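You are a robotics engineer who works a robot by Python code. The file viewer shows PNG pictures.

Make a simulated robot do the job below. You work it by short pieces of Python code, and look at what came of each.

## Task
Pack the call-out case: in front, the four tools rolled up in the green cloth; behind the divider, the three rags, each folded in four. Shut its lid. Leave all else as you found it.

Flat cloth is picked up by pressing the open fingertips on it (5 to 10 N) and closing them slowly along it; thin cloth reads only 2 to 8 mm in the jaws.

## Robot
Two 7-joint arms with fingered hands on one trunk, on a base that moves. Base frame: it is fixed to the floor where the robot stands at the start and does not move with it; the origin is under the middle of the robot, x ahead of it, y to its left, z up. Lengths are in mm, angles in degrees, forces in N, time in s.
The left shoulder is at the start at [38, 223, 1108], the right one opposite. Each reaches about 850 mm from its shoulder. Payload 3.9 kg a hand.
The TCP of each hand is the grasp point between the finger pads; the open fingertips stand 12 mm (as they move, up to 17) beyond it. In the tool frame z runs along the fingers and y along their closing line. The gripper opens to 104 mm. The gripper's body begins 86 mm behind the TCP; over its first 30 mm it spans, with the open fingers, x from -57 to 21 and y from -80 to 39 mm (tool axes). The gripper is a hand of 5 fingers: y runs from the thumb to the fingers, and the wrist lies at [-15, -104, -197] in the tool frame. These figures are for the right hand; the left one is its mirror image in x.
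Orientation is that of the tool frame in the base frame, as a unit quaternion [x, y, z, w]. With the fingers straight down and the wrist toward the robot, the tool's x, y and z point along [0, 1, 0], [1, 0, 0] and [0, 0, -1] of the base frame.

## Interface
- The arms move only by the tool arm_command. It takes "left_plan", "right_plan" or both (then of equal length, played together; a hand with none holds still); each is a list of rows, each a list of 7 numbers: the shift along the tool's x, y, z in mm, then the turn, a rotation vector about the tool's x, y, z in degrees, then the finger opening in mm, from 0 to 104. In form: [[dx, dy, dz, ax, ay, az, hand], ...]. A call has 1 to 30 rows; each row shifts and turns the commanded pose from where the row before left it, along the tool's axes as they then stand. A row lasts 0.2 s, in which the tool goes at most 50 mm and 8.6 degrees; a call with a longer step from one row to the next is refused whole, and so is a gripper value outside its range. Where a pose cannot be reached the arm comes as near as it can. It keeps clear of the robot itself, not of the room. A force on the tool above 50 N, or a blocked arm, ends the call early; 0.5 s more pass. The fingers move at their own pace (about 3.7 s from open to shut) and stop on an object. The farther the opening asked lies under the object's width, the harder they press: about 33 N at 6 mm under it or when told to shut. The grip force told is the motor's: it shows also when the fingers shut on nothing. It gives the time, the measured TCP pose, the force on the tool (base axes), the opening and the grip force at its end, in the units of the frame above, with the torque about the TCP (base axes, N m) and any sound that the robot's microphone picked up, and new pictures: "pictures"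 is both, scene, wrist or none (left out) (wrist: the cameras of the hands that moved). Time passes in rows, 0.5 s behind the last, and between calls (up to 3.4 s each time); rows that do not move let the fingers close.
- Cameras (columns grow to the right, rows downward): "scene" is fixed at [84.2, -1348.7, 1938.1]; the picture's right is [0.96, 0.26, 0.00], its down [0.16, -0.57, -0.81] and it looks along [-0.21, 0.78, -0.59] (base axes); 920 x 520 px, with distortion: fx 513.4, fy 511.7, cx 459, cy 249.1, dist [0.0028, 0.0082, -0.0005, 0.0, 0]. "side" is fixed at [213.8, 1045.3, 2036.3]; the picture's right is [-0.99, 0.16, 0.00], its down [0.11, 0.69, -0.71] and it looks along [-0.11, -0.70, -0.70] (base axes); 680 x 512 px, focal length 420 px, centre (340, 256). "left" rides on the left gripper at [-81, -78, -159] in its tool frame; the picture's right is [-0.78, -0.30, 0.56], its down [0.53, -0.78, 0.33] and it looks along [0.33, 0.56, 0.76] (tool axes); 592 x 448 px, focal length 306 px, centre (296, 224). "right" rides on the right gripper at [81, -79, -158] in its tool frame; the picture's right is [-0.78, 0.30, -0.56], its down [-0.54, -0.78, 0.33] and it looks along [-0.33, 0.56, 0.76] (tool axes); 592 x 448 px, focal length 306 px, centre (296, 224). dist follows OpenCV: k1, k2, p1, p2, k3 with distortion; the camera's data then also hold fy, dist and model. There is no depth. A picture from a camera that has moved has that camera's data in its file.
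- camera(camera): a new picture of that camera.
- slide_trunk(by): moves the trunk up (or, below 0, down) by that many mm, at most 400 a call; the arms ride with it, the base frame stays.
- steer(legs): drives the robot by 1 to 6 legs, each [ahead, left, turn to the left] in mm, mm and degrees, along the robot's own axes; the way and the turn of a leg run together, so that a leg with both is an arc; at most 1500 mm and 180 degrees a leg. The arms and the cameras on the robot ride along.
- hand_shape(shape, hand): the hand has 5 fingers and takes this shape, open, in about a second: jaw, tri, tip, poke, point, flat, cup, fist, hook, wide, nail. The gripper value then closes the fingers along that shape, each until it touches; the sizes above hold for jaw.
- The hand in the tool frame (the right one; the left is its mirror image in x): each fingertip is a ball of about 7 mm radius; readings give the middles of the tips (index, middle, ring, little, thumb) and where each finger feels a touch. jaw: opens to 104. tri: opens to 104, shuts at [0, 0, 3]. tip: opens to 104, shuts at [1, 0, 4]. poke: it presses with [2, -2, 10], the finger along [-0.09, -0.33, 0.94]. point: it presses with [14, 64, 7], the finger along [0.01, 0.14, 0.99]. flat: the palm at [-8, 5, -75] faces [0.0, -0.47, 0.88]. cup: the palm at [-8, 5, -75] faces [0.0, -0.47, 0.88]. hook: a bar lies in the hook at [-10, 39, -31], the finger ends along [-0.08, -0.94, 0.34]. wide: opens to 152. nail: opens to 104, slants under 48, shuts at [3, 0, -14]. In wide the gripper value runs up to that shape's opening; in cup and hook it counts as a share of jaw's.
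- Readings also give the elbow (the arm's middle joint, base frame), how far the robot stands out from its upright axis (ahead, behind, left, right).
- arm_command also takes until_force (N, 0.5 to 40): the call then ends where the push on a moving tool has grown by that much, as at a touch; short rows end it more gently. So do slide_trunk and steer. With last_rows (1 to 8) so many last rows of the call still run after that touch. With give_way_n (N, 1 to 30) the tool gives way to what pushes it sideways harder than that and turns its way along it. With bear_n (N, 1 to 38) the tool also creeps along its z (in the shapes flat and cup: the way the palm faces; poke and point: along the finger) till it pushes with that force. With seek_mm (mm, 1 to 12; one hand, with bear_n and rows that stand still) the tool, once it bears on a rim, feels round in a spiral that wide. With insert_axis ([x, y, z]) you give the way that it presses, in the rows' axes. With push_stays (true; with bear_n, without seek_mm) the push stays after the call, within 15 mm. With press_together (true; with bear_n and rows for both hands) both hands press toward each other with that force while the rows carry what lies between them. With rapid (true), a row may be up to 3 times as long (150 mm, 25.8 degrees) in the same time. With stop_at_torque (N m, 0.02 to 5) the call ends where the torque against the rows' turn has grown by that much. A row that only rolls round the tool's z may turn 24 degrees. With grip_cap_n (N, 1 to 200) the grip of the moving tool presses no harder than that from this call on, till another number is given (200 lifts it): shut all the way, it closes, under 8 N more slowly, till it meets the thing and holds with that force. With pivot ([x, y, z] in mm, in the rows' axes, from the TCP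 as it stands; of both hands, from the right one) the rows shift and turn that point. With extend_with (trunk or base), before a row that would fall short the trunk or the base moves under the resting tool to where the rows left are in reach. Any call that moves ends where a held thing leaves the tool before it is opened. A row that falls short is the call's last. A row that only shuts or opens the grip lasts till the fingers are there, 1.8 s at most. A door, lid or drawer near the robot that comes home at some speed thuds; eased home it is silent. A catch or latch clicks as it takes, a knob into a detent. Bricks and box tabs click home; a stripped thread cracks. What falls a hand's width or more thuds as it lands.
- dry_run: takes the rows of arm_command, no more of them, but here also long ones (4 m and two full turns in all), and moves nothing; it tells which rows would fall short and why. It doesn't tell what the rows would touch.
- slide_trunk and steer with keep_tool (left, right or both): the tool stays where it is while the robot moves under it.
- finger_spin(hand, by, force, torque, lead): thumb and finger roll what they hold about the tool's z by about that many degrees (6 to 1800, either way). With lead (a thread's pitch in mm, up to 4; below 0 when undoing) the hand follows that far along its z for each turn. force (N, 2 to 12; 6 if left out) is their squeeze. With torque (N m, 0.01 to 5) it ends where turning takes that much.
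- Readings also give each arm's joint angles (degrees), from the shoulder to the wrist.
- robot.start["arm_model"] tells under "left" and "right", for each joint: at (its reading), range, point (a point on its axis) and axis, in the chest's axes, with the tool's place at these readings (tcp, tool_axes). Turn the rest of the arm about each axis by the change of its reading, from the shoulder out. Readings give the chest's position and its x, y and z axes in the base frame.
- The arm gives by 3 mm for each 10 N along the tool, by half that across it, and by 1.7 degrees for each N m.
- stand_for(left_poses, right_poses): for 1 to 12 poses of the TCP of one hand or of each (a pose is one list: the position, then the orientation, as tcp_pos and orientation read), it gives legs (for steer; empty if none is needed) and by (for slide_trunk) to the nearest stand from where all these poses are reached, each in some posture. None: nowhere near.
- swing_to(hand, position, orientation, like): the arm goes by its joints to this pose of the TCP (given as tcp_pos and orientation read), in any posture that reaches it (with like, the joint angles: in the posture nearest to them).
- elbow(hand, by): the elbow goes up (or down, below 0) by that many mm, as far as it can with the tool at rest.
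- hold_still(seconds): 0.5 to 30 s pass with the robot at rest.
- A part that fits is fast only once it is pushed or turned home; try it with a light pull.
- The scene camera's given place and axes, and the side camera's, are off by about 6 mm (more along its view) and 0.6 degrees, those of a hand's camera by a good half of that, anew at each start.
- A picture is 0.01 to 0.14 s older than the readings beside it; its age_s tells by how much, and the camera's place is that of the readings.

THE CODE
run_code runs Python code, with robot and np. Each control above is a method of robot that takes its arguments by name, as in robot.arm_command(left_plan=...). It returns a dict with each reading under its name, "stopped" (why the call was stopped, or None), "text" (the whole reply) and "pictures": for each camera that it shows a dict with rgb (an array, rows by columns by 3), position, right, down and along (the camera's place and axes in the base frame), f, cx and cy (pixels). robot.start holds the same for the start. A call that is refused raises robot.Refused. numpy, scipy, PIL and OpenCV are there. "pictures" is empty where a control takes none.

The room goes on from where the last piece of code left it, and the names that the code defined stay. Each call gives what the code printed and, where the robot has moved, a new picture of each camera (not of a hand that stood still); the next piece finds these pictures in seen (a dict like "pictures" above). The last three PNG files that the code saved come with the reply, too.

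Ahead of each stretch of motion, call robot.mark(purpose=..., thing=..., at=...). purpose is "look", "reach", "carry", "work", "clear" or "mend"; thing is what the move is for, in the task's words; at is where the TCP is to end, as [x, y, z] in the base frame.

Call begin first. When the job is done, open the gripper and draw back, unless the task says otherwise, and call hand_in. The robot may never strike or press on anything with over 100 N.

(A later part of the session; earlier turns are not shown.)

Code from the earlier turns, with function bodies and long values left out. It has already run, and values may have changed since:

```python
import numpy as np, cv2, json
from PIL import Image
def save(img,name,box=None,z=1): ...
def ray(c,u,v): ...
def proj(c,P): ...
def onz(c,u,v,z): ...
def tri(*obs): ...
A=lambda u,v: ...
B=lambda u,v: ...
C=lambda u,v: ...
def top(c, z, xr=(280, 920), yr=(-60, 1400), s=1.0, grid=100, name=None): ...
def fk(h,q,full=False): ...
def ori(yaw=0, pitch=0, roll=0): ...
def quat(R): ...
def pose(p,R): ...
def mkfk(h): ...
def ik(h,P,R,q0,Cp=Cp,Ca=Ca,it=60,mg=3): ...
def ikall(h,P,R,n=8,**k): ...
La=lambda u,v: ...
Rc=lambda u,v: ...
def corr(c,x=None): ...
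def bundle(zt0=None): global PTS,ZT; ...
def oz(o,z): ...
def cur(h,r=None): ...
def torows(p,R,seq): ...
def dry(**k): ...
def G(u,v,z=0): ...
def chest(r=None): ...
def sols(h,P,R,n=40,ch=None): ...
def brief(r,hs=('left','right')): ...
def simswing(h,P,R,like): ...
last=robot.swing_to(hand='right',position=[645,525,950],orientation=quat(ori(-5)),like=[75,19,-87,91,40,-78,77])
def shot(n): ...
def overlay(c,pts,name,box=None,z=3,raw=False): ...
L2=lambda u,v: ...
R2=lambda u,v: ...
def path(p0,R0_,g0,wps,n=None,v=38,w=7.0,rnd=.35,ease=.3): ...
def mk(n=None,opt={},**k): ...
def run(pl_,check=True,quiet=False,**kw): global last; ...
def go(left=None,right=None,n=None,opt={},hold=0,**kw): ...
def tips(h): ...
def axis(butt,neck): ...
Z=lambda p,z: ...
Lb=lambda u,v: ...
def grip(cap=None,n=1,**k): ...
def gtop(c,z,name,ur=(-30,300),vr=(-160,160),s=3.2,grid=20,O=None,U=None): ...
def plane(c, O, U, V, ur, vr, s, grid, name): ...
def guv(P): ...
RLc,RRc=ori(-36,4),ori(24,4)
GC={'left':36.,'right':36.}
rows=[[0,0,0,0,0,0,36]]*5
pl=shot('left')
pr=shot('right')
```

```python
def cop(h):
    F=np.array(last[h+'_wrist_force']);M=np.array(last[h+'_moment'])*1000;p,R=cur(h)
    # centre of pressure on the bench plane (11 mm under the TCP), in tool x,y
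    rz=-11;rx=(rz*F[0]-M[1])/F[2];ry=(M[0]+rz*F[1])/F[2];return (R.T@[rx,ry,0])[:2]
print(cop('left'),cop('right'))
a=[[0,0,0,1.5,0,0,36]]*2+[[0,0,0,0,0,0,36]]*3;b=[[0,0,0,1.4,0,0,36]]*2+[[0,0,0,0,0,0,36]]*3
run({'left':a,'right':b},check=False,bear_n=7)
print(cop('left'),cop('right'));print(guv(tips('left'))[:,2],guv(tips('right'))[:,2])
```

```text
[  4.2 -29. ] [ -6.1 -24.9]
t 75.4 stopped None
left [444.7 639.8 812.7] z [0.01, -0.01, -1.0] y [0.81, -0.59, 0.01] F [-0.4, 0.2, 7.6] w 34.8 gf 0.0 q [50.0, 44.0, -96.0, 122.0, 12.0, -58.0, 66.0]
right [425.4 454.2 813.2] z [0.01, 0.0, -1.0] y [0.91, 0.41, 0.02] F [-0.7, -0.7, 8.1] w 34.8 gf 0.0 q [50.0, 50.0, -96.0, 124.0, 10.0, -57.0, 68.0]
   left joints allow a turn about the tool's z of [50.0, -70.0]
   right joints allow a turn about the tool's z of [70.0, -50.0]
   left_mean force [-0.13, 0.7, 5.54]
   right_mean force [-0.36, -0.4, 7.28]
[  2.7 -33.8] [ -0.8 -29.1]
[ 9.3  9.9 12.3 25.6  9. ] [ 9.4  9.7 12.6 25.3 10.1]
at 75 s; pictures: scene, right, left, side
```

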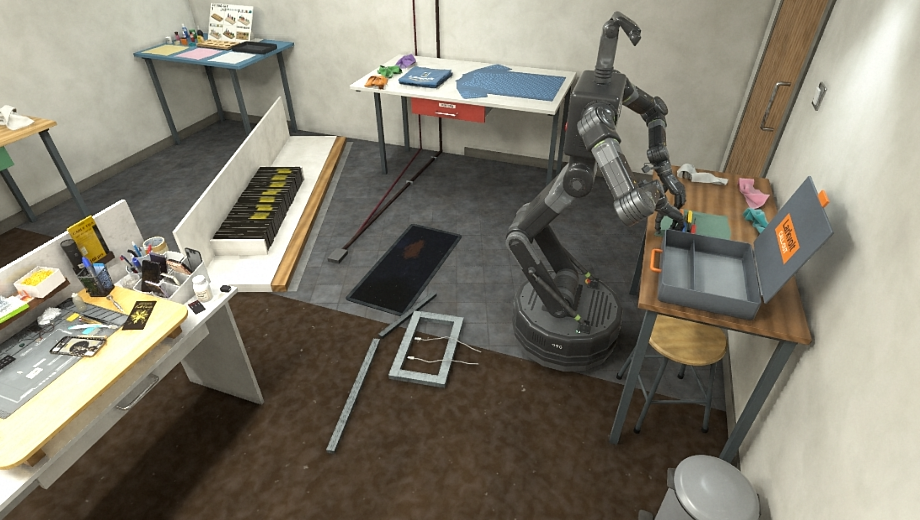

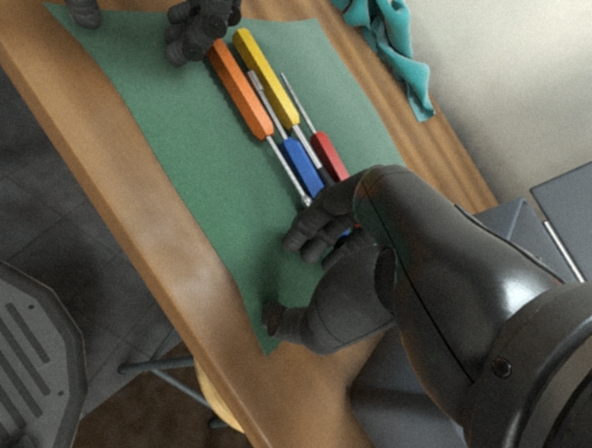

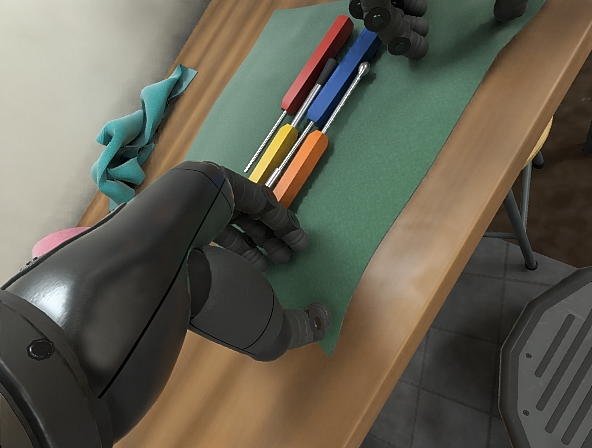

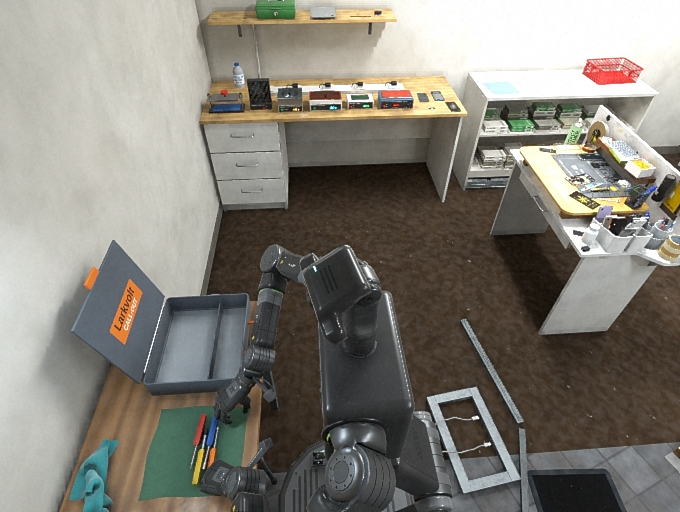

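```python
robot.mark(purpose='work',thing='the green cloth',at=G(27.5,94,12).tolist())
rows=[[0,0,0,0,0,0,0]]*2
run({'left':rows,'right':rows},check=False,bear_n=7,grip_cap_n=20)
print(guv(tips('left')),guv(tips('right')));print(last['left_fingertips'],last['right_fingertips'])
pl=shot('left');pr=shot('right');save(pl['rgb'],'a.png',(200,160,440,400),4);save(pr['rgb'],'b.png',(160,160,400,400),4)
```

```text
t 78.0 stopped None
left [444.  639.6 812. ] z [0.01, -0.01, -1.0] y [0.81, -0.59, 0.02] F [-0.6, -1.0, 4.7] w 0.0 gf 19.9 q [50.0, 44.0, -96.0, 122.0, 12.0, -58.0, 66.0]
right [425.3 454.5 812.2] z [0.02, 0.01, -1.0] y [0.91, 0.41, 0.02] F [-0.5, 1.3, 4.7] w 0.0 gf 20.0 q [49.0, 50.0, -96.0, 124.0, 10.0, -57.0, 68.0]
   left joints allow a turn about the tool's z of [50.0, -70.0]
   right joints allow a turn about the tool's z of [70.0, -50.0]
   left_mean force [-0.62, -1.09, 5.01]
   right_mean force [-0.32, 1.37, 4.56]
[[ 24.3  85.9   8.3]
 [ 32.9 104.4   8.6]
 [ 40.9 115.9  11.9]
 [ 50.3 128.9  24. ]
 [ 29.1  94.3  10.7]] [[  24.9  -88.     9. ]
 [  33.9 -102.     9.1]
 [  41.  -116.9   12.3]
 [  51.1 -129.8   24.2]
 [  31.7  -93.8   11.6]]
[[-7.4, 0.8, 3.7], [12.9, -1.0, 3.4], [26.9, 0.1, 0.1], [42.8, 1.9, -12.0], [2.3, 0.8, 1.3]] [[6.1, -0.1, 3.2], [-10.5, 0.6, 3.1], [-27.0, -0.6, -0.1], [-43.2, 1.9, -11.9], [-2.3, 2.9, 0.7]]
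at 78 s; pictures: scene, right, left, side, a.png, b.png
```

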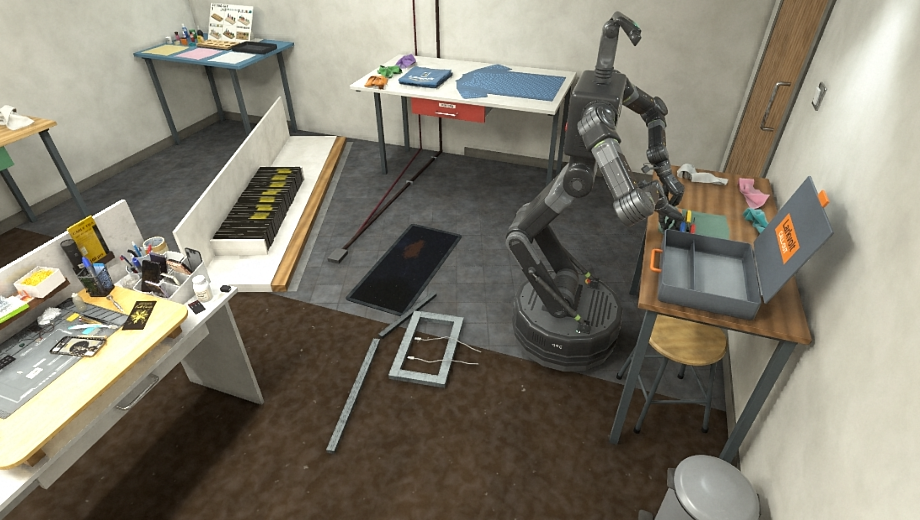

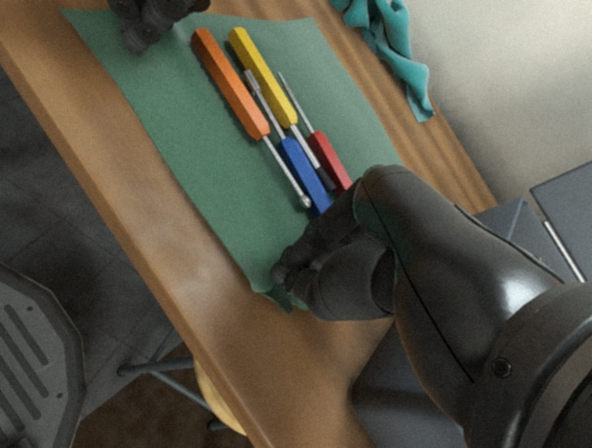

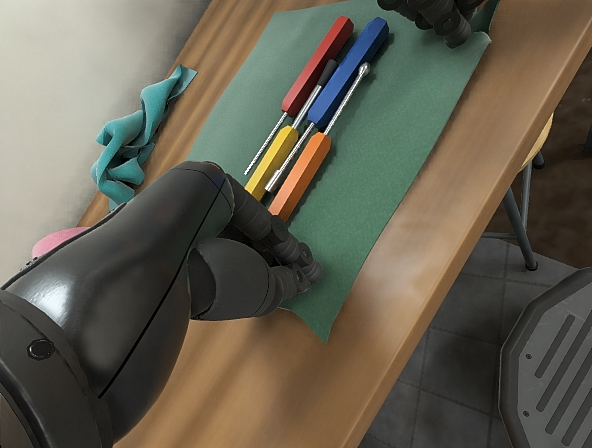

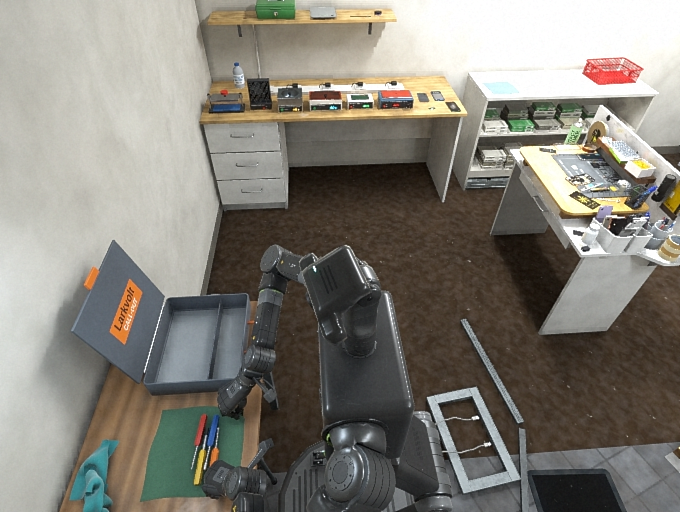

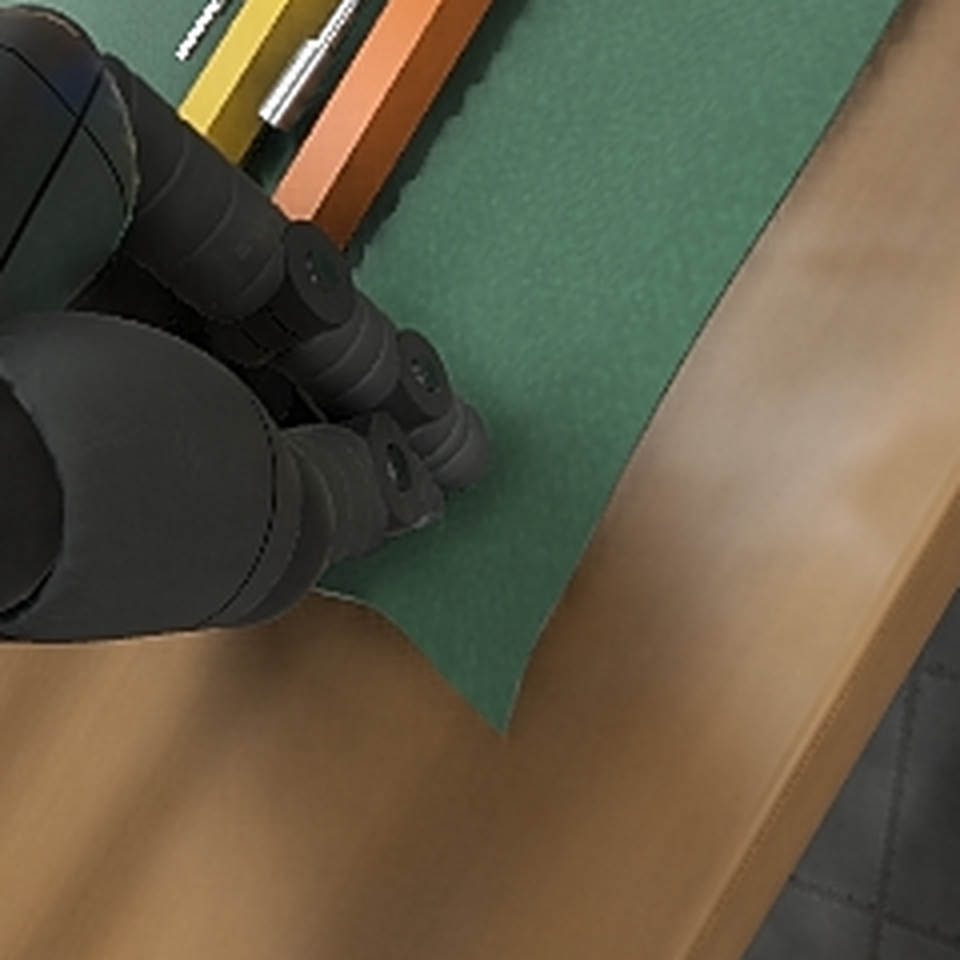

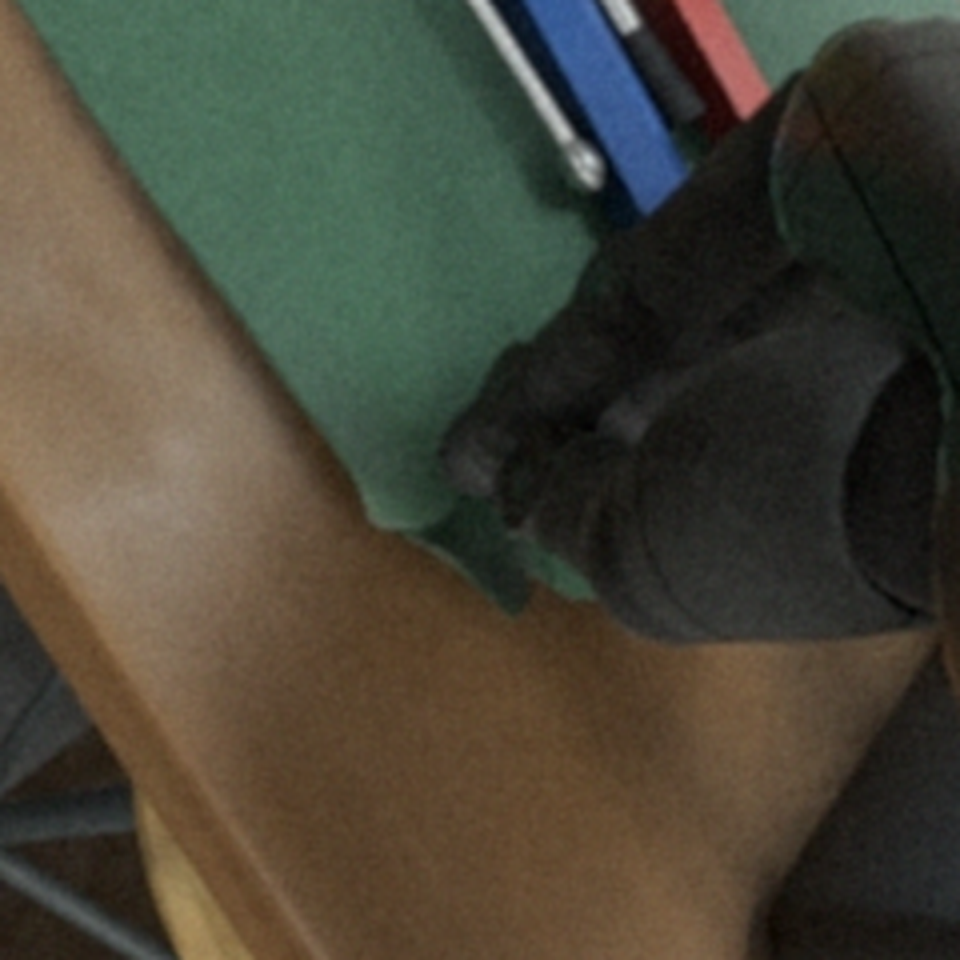

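```python
def bright(c,g=.65):
    d=dict(c);d['rgb']=(255*(c['rgb']/255.)**g).astype(np.uint8);return d
gtop(bright(pl),802,'a.png',ur=(-40,180));gtop(bright(pr),802,'b.png',ur=(-40,180))
im=np.hstack([cv2.resize(bright(pl)['rgb'][0:90,400:520],None,fx=6,fy=6,interpolation=cv2.INTER_CUBIC),cv2.resize(bright(pr)['rgb'][0:90,80:200],None,fx=6,fy=6,interpolation=cv2.INTER_CUBIC)]);Image.fromarray(im).save('c.png')
```

```text
at 78 s; pictures: a.png, b.png, c.png
```

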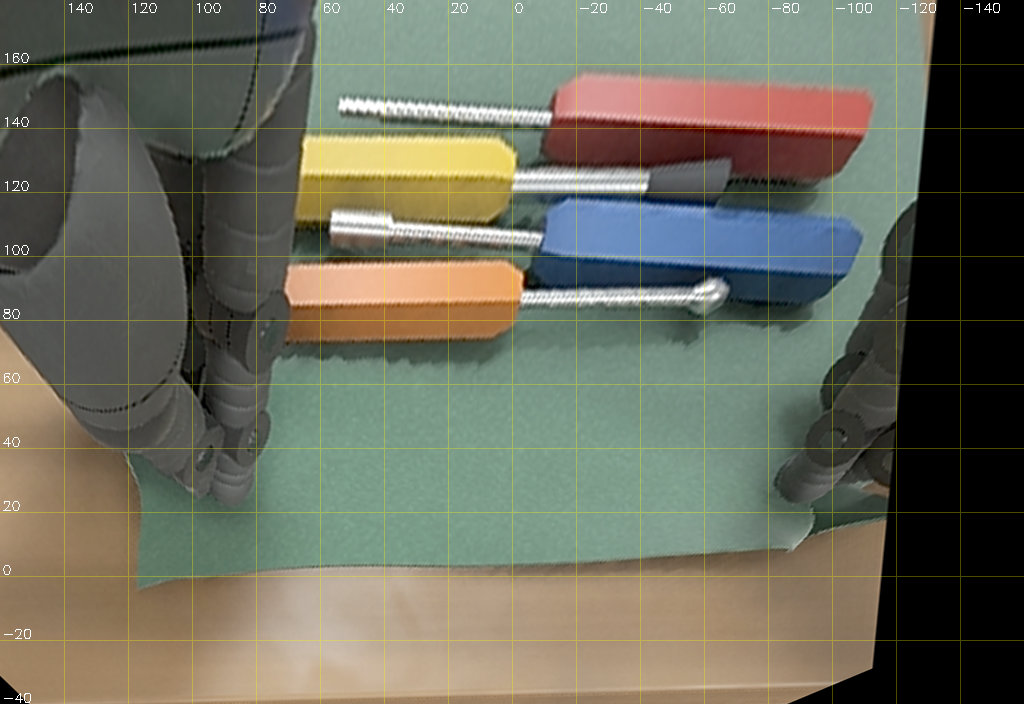

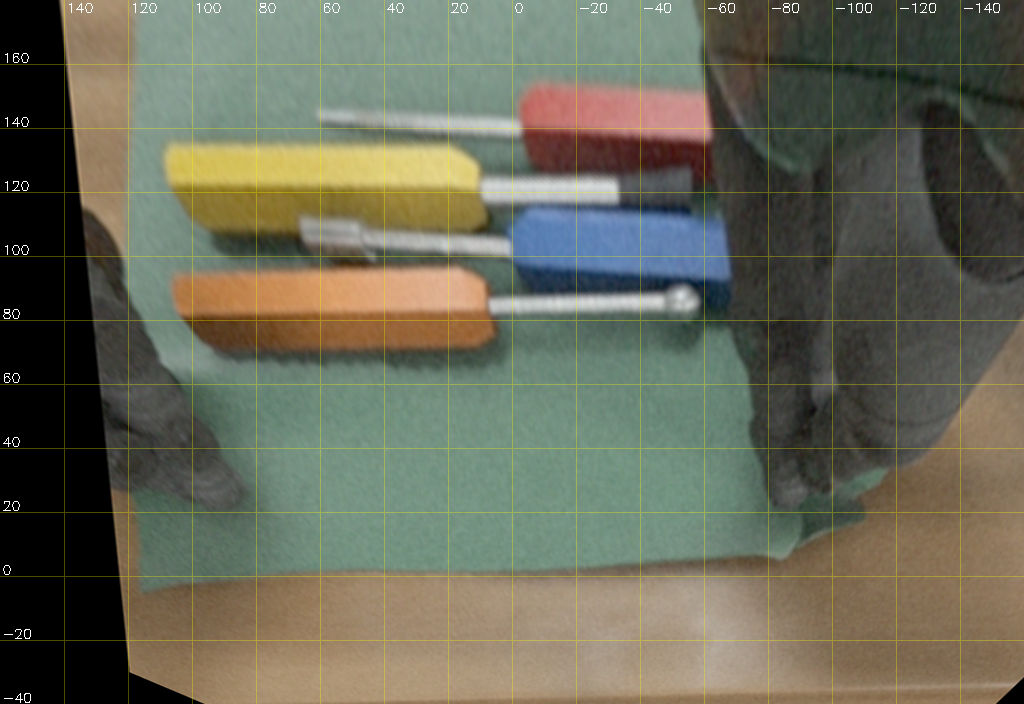

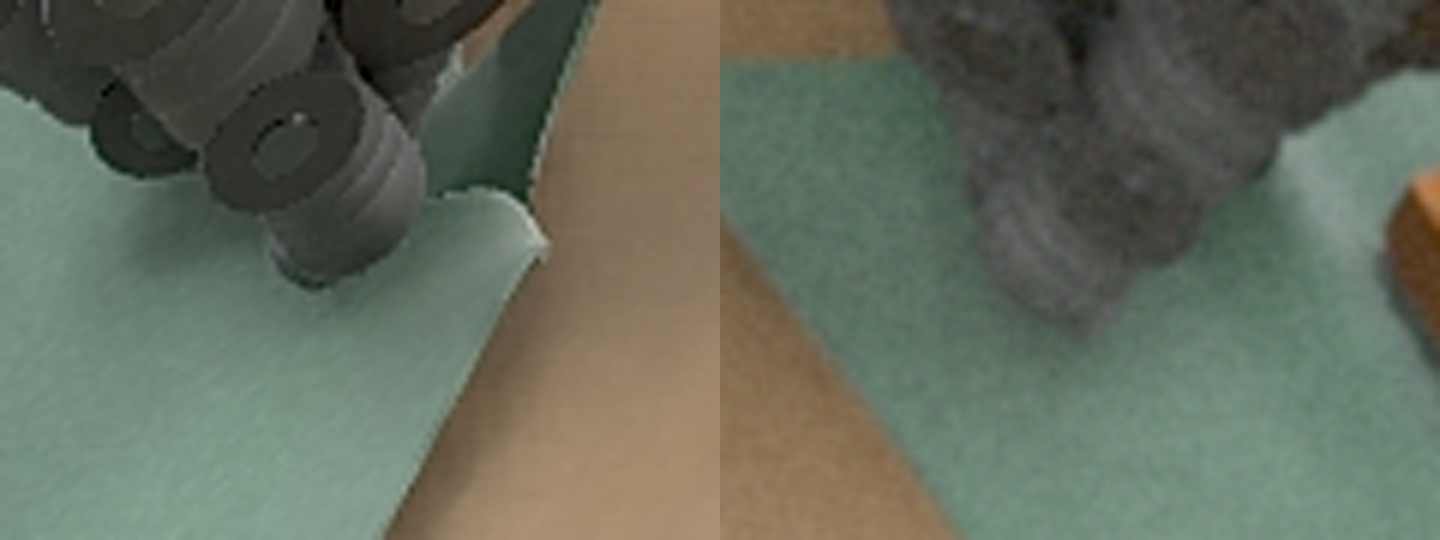

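```python
pL,RL=cur('left');pR,RR=cur('right')
go(left=[(pL+[0,0,16],RL,0)],right=[(pR+[0,0,16],RR,0)],n=3)
print(last['left_fingertips'],last['right_fingertips'])
def closeup(z=4):
    global pl,pr
    pl=shot('left');pr=shot('right');save(bright(pl,.8)['rgb'],'a.png',(200,160,440,400),z);save(bright(pr,.7)['rgb'],'b.png',(160,160,400,400),z)
closeup()
```

```text
t 81.2 stopped None
left [444.6 640.4 826.4] z [0.01, -0.01, -1.0] y [0.81, -0.59, 0.02] F [-0.1, 0.0, 0.1] w 0.0 gf 2.5 q [51.0, 45.0, -95.0, 124.0, 14.0, -60.0, 65.0]
right [425.1 453.6 824.9] z [0.02, 0.01, -1.0] y [0.91, 0.41, 0.02] F [0.1, 0.1, -0.2] w 0.0 gf 20.3 q [50.0, 50.0, -95.0, 126.0, 12.0, -58.0, 67.0]
   left joints allow a turn about the tool's z of [50.0, -70.0]
   right joints allow a turn about the tool's z of [70.0, -50.0]
[[-6.6, 5.0, 3.4], [12.6, 2.1, 3.7], [26.7, 3.0, 0.0], [42.6, 4.8, -12.2], [1.0, -1.7, 2.3]] [[5.3, 1.4, 4.0], [-10.9, 2.1, 4.4], [-27.0, -0.6, -0.1], [-43.2, 1.9, -11.9], [-2.3, 2.9, 0.7]]
at 81 s; pictures: scene, right, left, side, a.png, b.png
```

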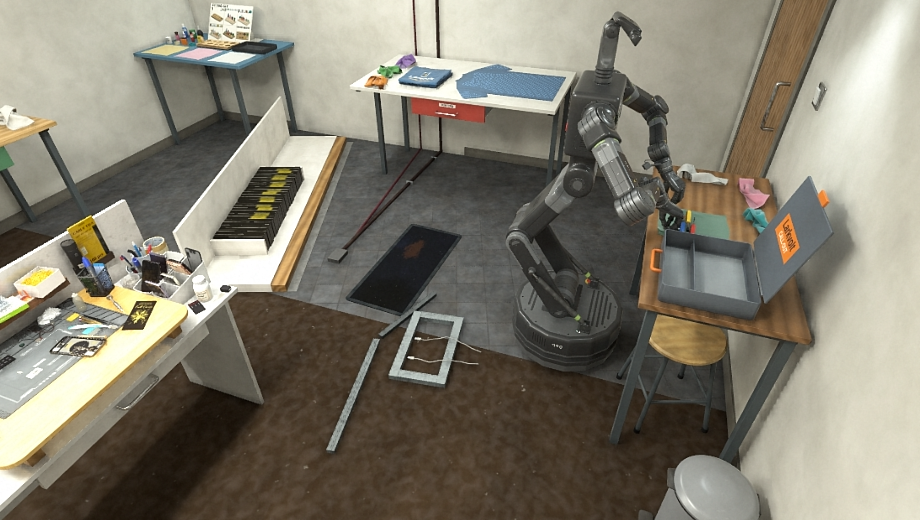

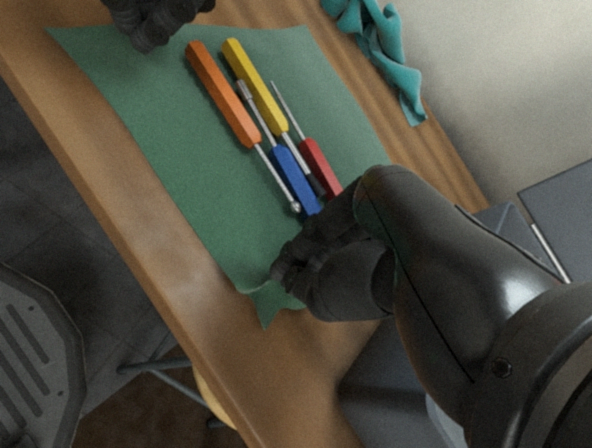

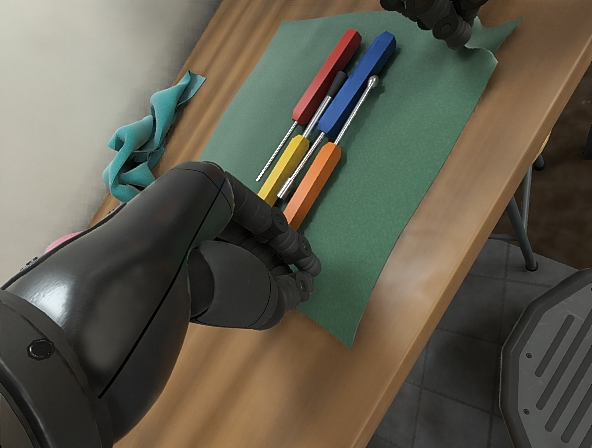

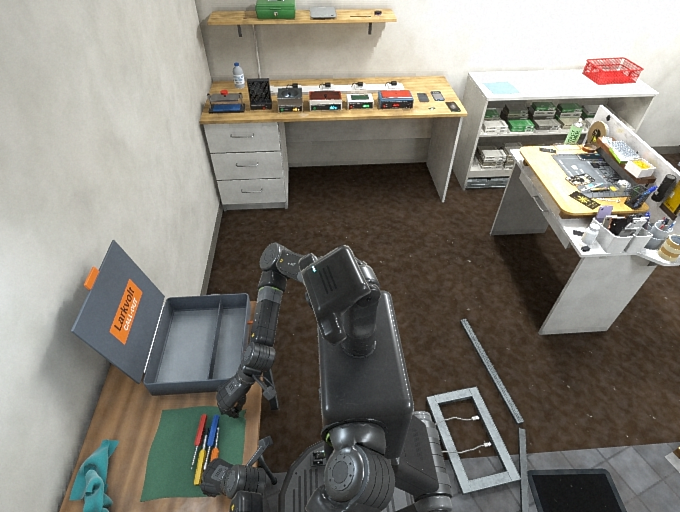

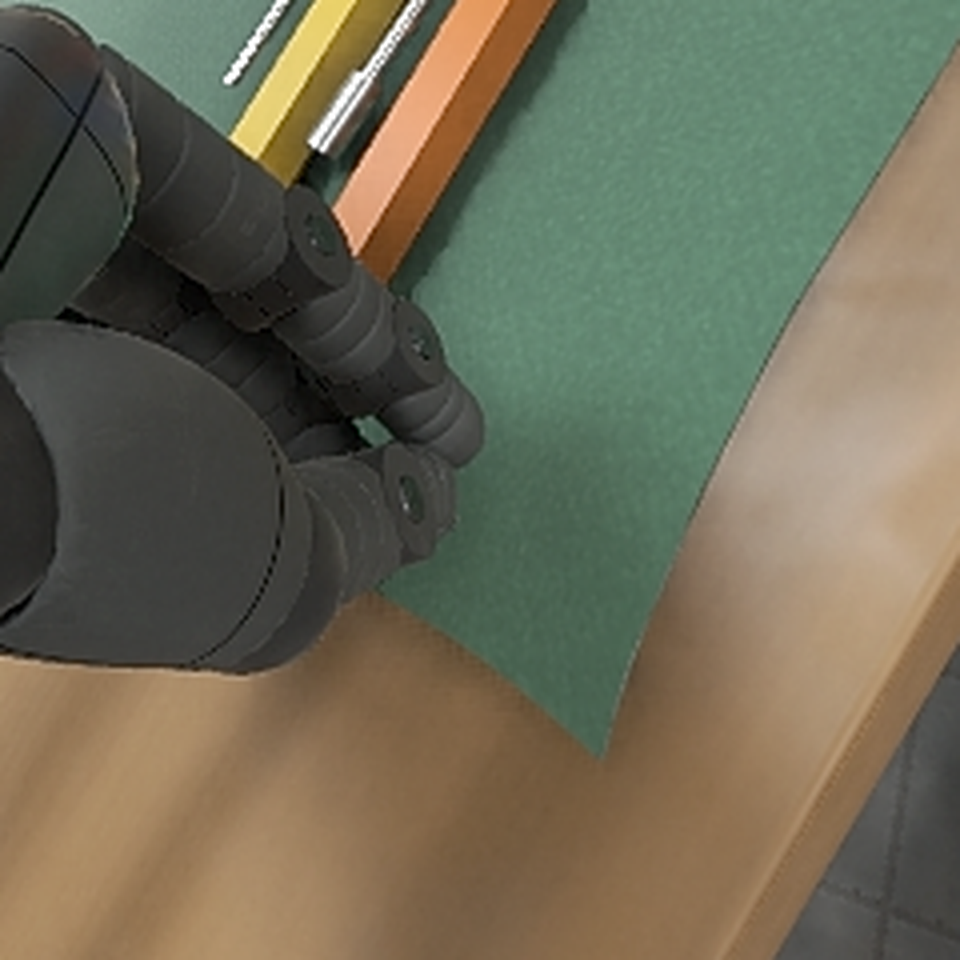

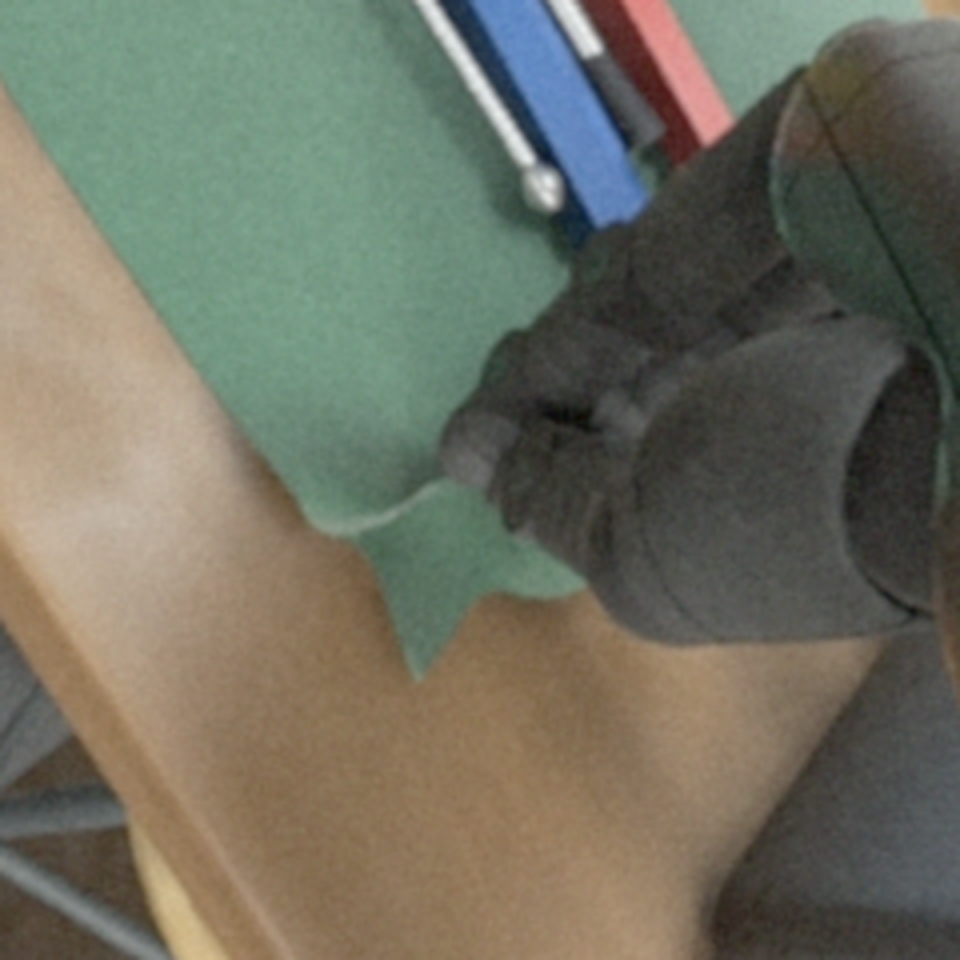

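```python
robot.mark(purpose='mend',thing='the green cloth',at=G(29,104,13).tolist())
RLc=ori(-8,2.5);GC['left']=32.
go(left=[(G(29,104,25),RLc,32,5),(G(29,104,16),RLc,32,2)],quiet=True)
run({'left':[[0,0,0,0,0,0,32]]*4},check=False,bear_n=7)
print(cop('left'),guv(tips('left')))
pl=shot('left');gtop(bright(pl),802,'a.png',ur=(-40,180))
```

```text
t 84.8 stopped None
left [446.9 650.3 813.3] z [0.04, -0.01, -1.0] y [0.99, -0.13, 0.04] F [-1.4, 1.4, 8.4] w 31.2 gf 0.0 q [41.0, 38.0, -89.0, 123.0, 2.0, -83.0, 87.0]
   left joints allow a turn about the tool's z of [80.0, -40.0]
   left_mean force [-0.8, 0.78, 6.05]
   right_mean force [0.14, 0.04, -0.32]
[  0.7 -25.8] [[ 52.5  97.3  11. ]
 [ 52.3 113.8  10.2]
 [ 53.3 131.4  14.1]
 [ 54.8 145.   26.1]
 [  4.9 105.    9.4]]
at 85 s; pictures: scene, left, side, a.png
```

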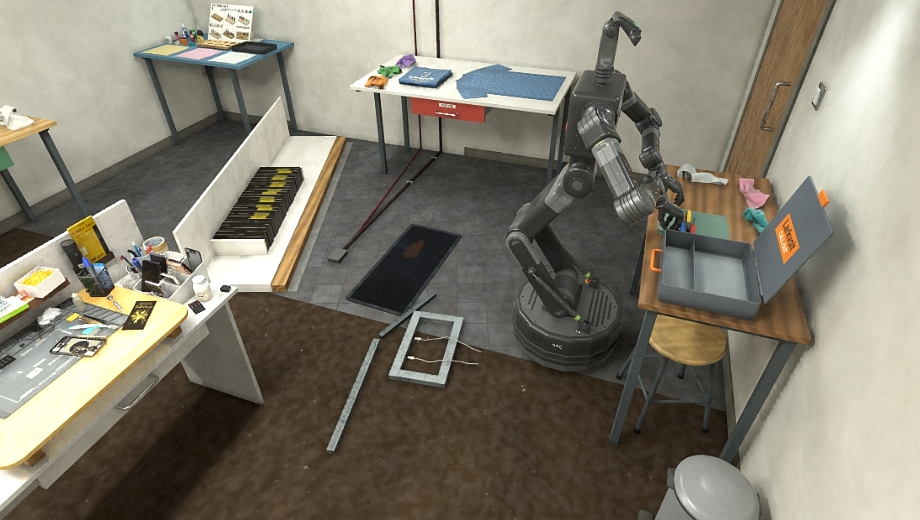

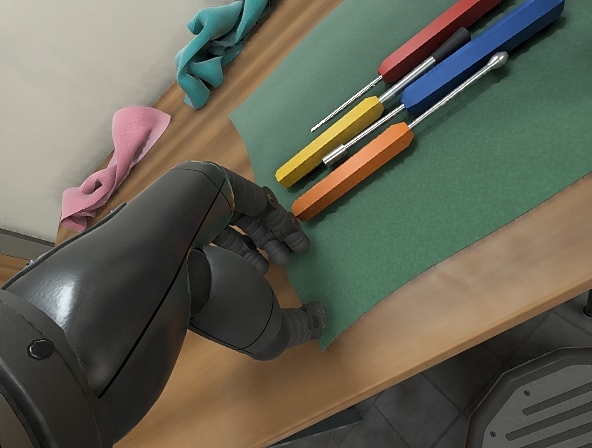

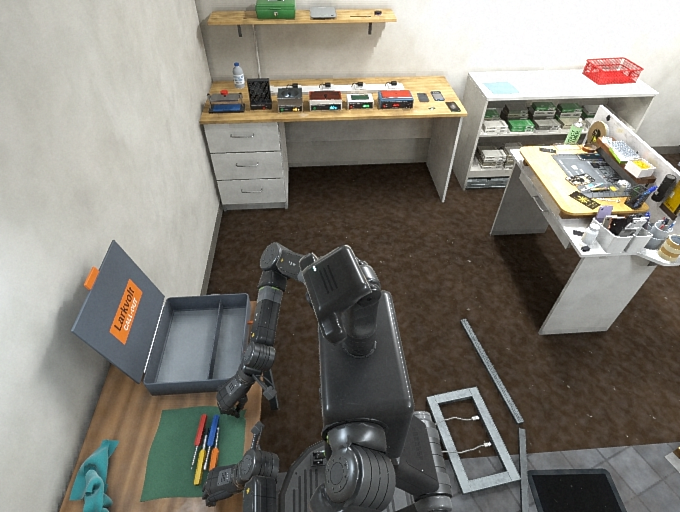

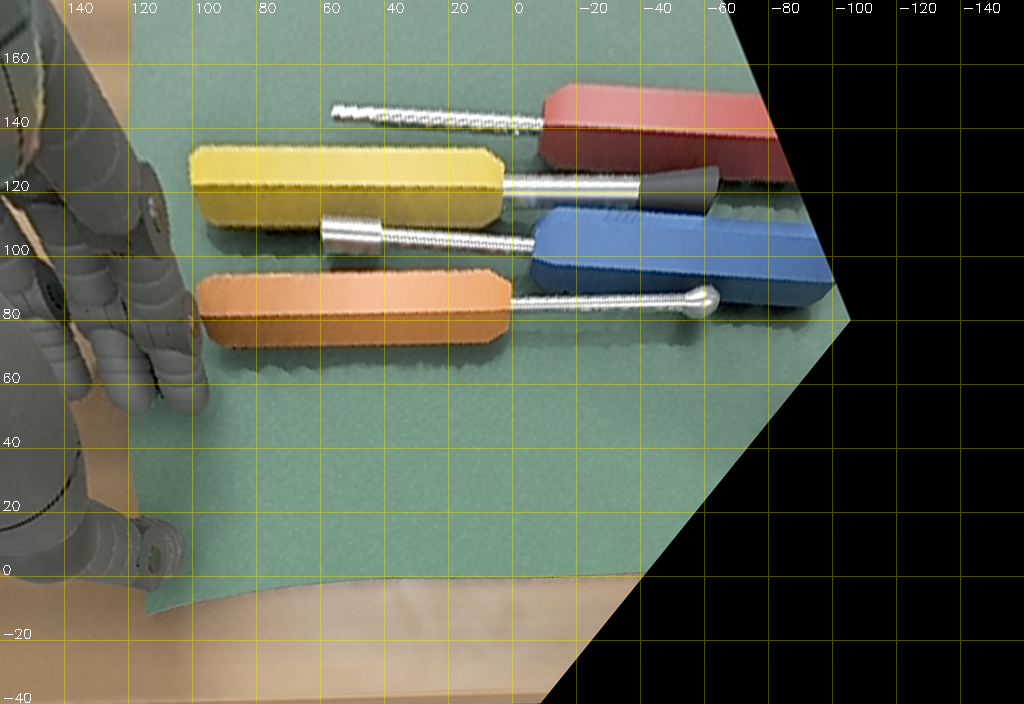

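```python
robot.mark(purpose='work',thing='the green cloth',at=G(42,104,12).tolist())
rows=[[0,2,.22,0,0,0,g] for g in (28,24,20,16,12)]+[[0,2,.25,0,0,0,0],[0,1,.2,0,0,0,0],[0,0,0,0,0,0,0]]
run({'left':rows},check=False,bear_n=7)
print(guv(tips('left')));print(last['left_fingertips'])
closeup()
```

```text
t 87.0 stopped None
left [461.  648.6 811.1] z [0.05, -0.01, -1.0] y [0.99, -0.13, 0.05] F [-0.9, -0.2, 8.6] w 4.4 gf 20.2 q [42.0, 37.0, -88.0, 121.0, 3.0, -81.0, 86.0]
   left joints allow a turn about the tool's z of [80.0, -50.0]
[[ 50.3  96.7   8.8]
 [ 48.6 114.7  10. ]
 [ 47.7 131.6  10.9]
 [ 51.7 146.4  23.3]
 [ 45.4 103.3  13.4]]
[[-6.6, 7.2, 2.7], [11.4, 5.0, 1.3], [28.2, 3.6, 0.3], [43.1, 7.8, -12.0], [-0.1, 2.3, -2.2]]
at 87 s; pictures: scene, left, side, a.png, b.png
```

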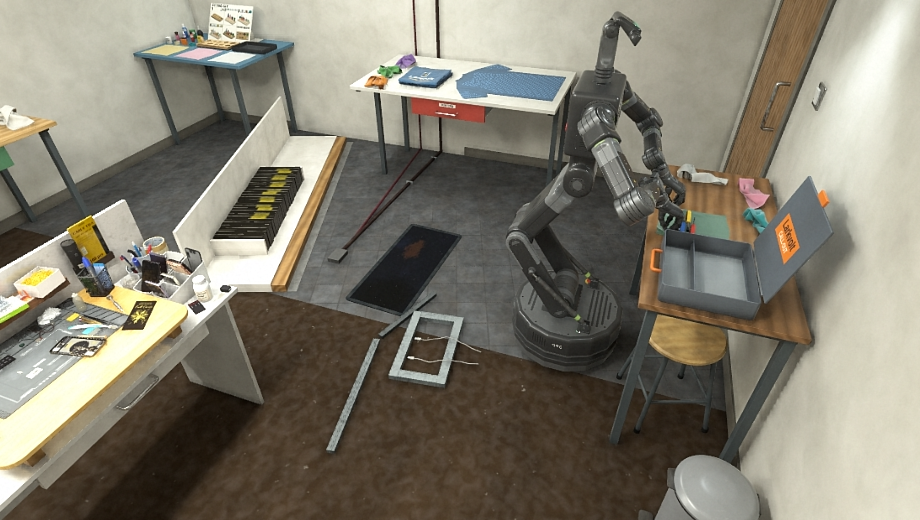

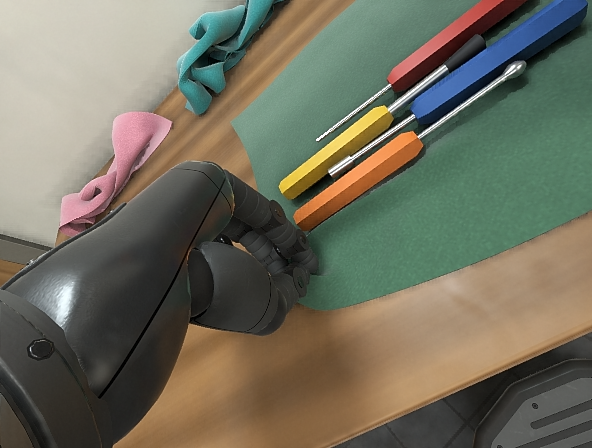

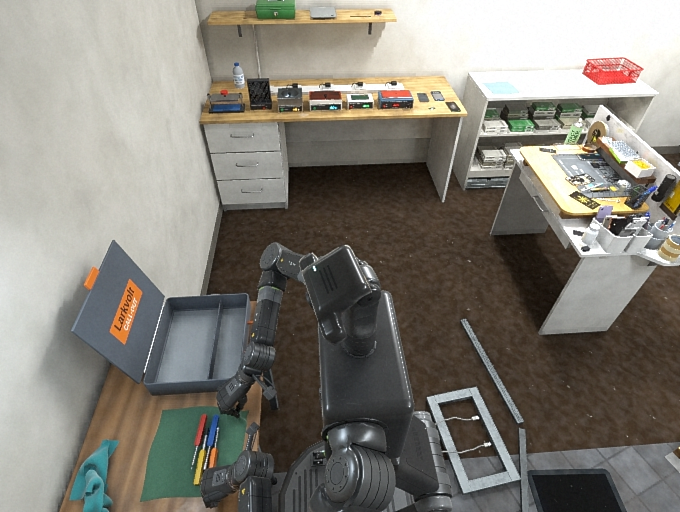

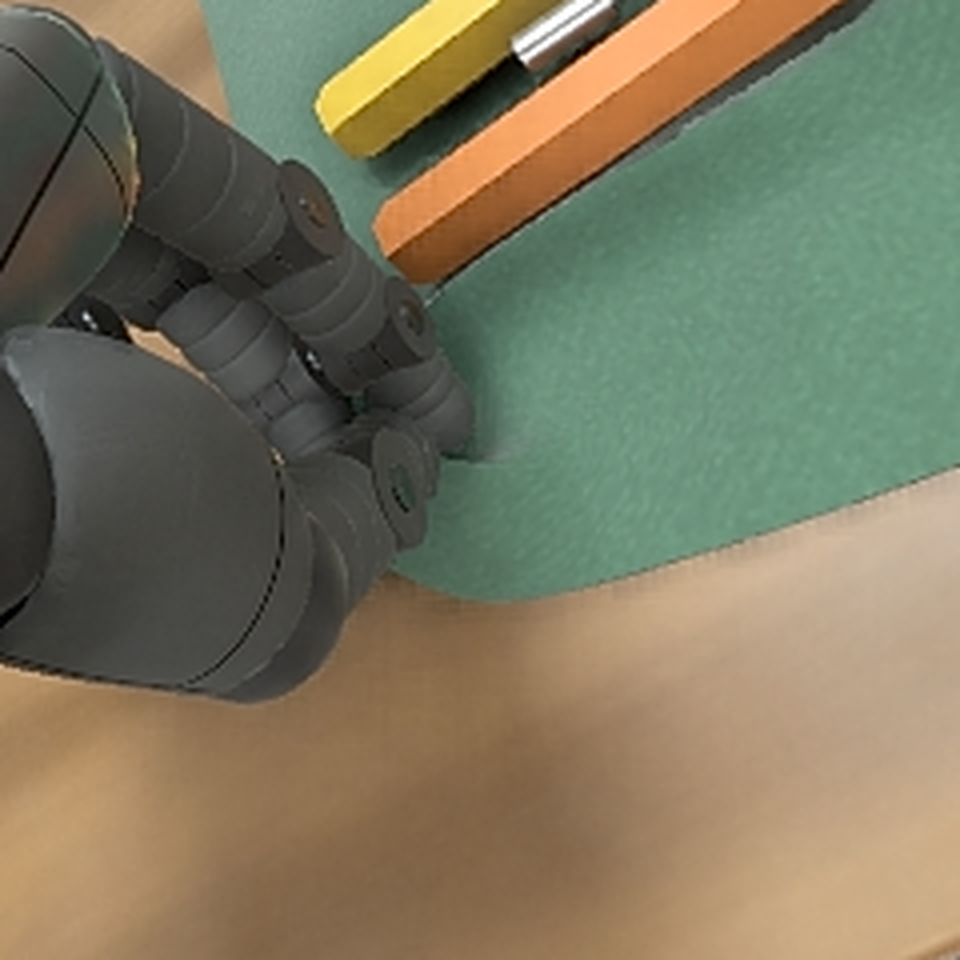

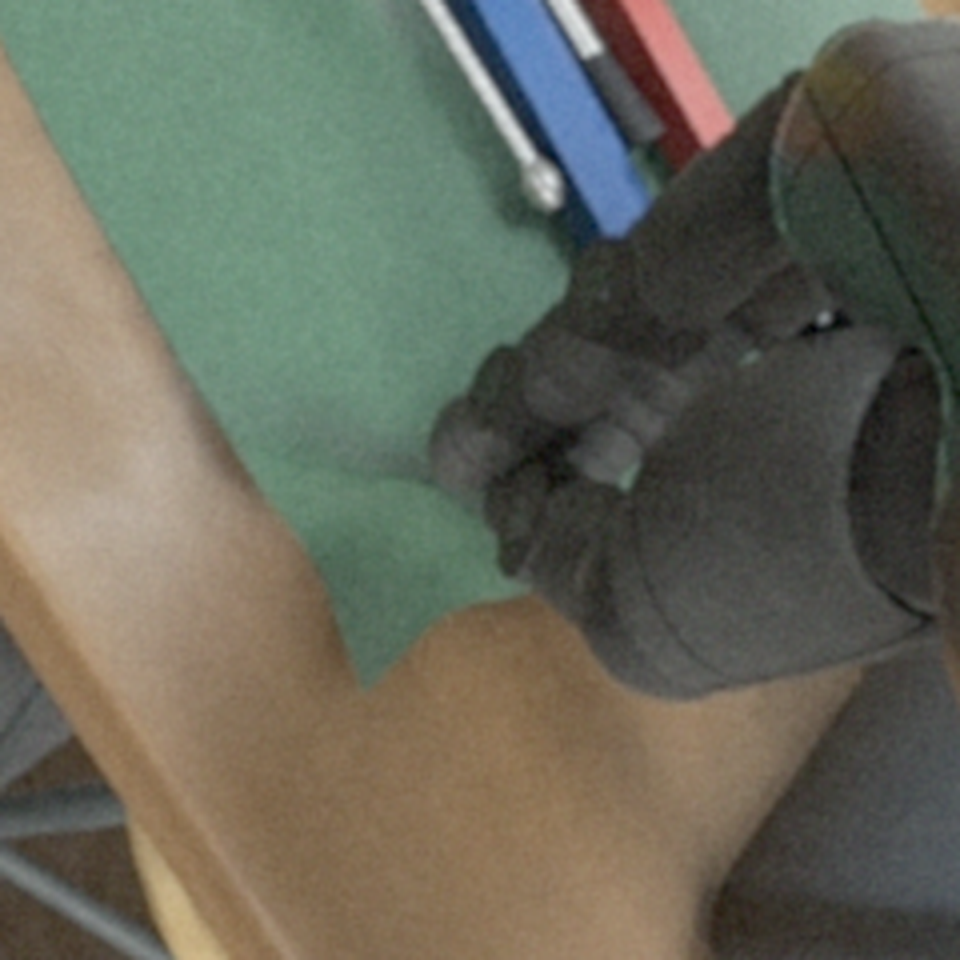

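```python
print(last['right_gripper_width'],last['right_grip_force'],last['right_fingertips'])
gtop(bright(pl),802,'a.png',ur=(-40,180));gtop(bright(pr),802,'b.png',ur=(-40,180));save(bright(pr)['rgb'],'c.png',(0,0,240,160),5)
```

```text
0.0 3.3 [[8.2, 0.1, 2.6], [-12.0, 3.5, 5.4], [-26.6, 3.9, -0.1], [-43.0, 5.6, -12.1], [-2.6, -3.5, 0.2]]
at 87 s; pictures: a.png, b.png, c.png
```

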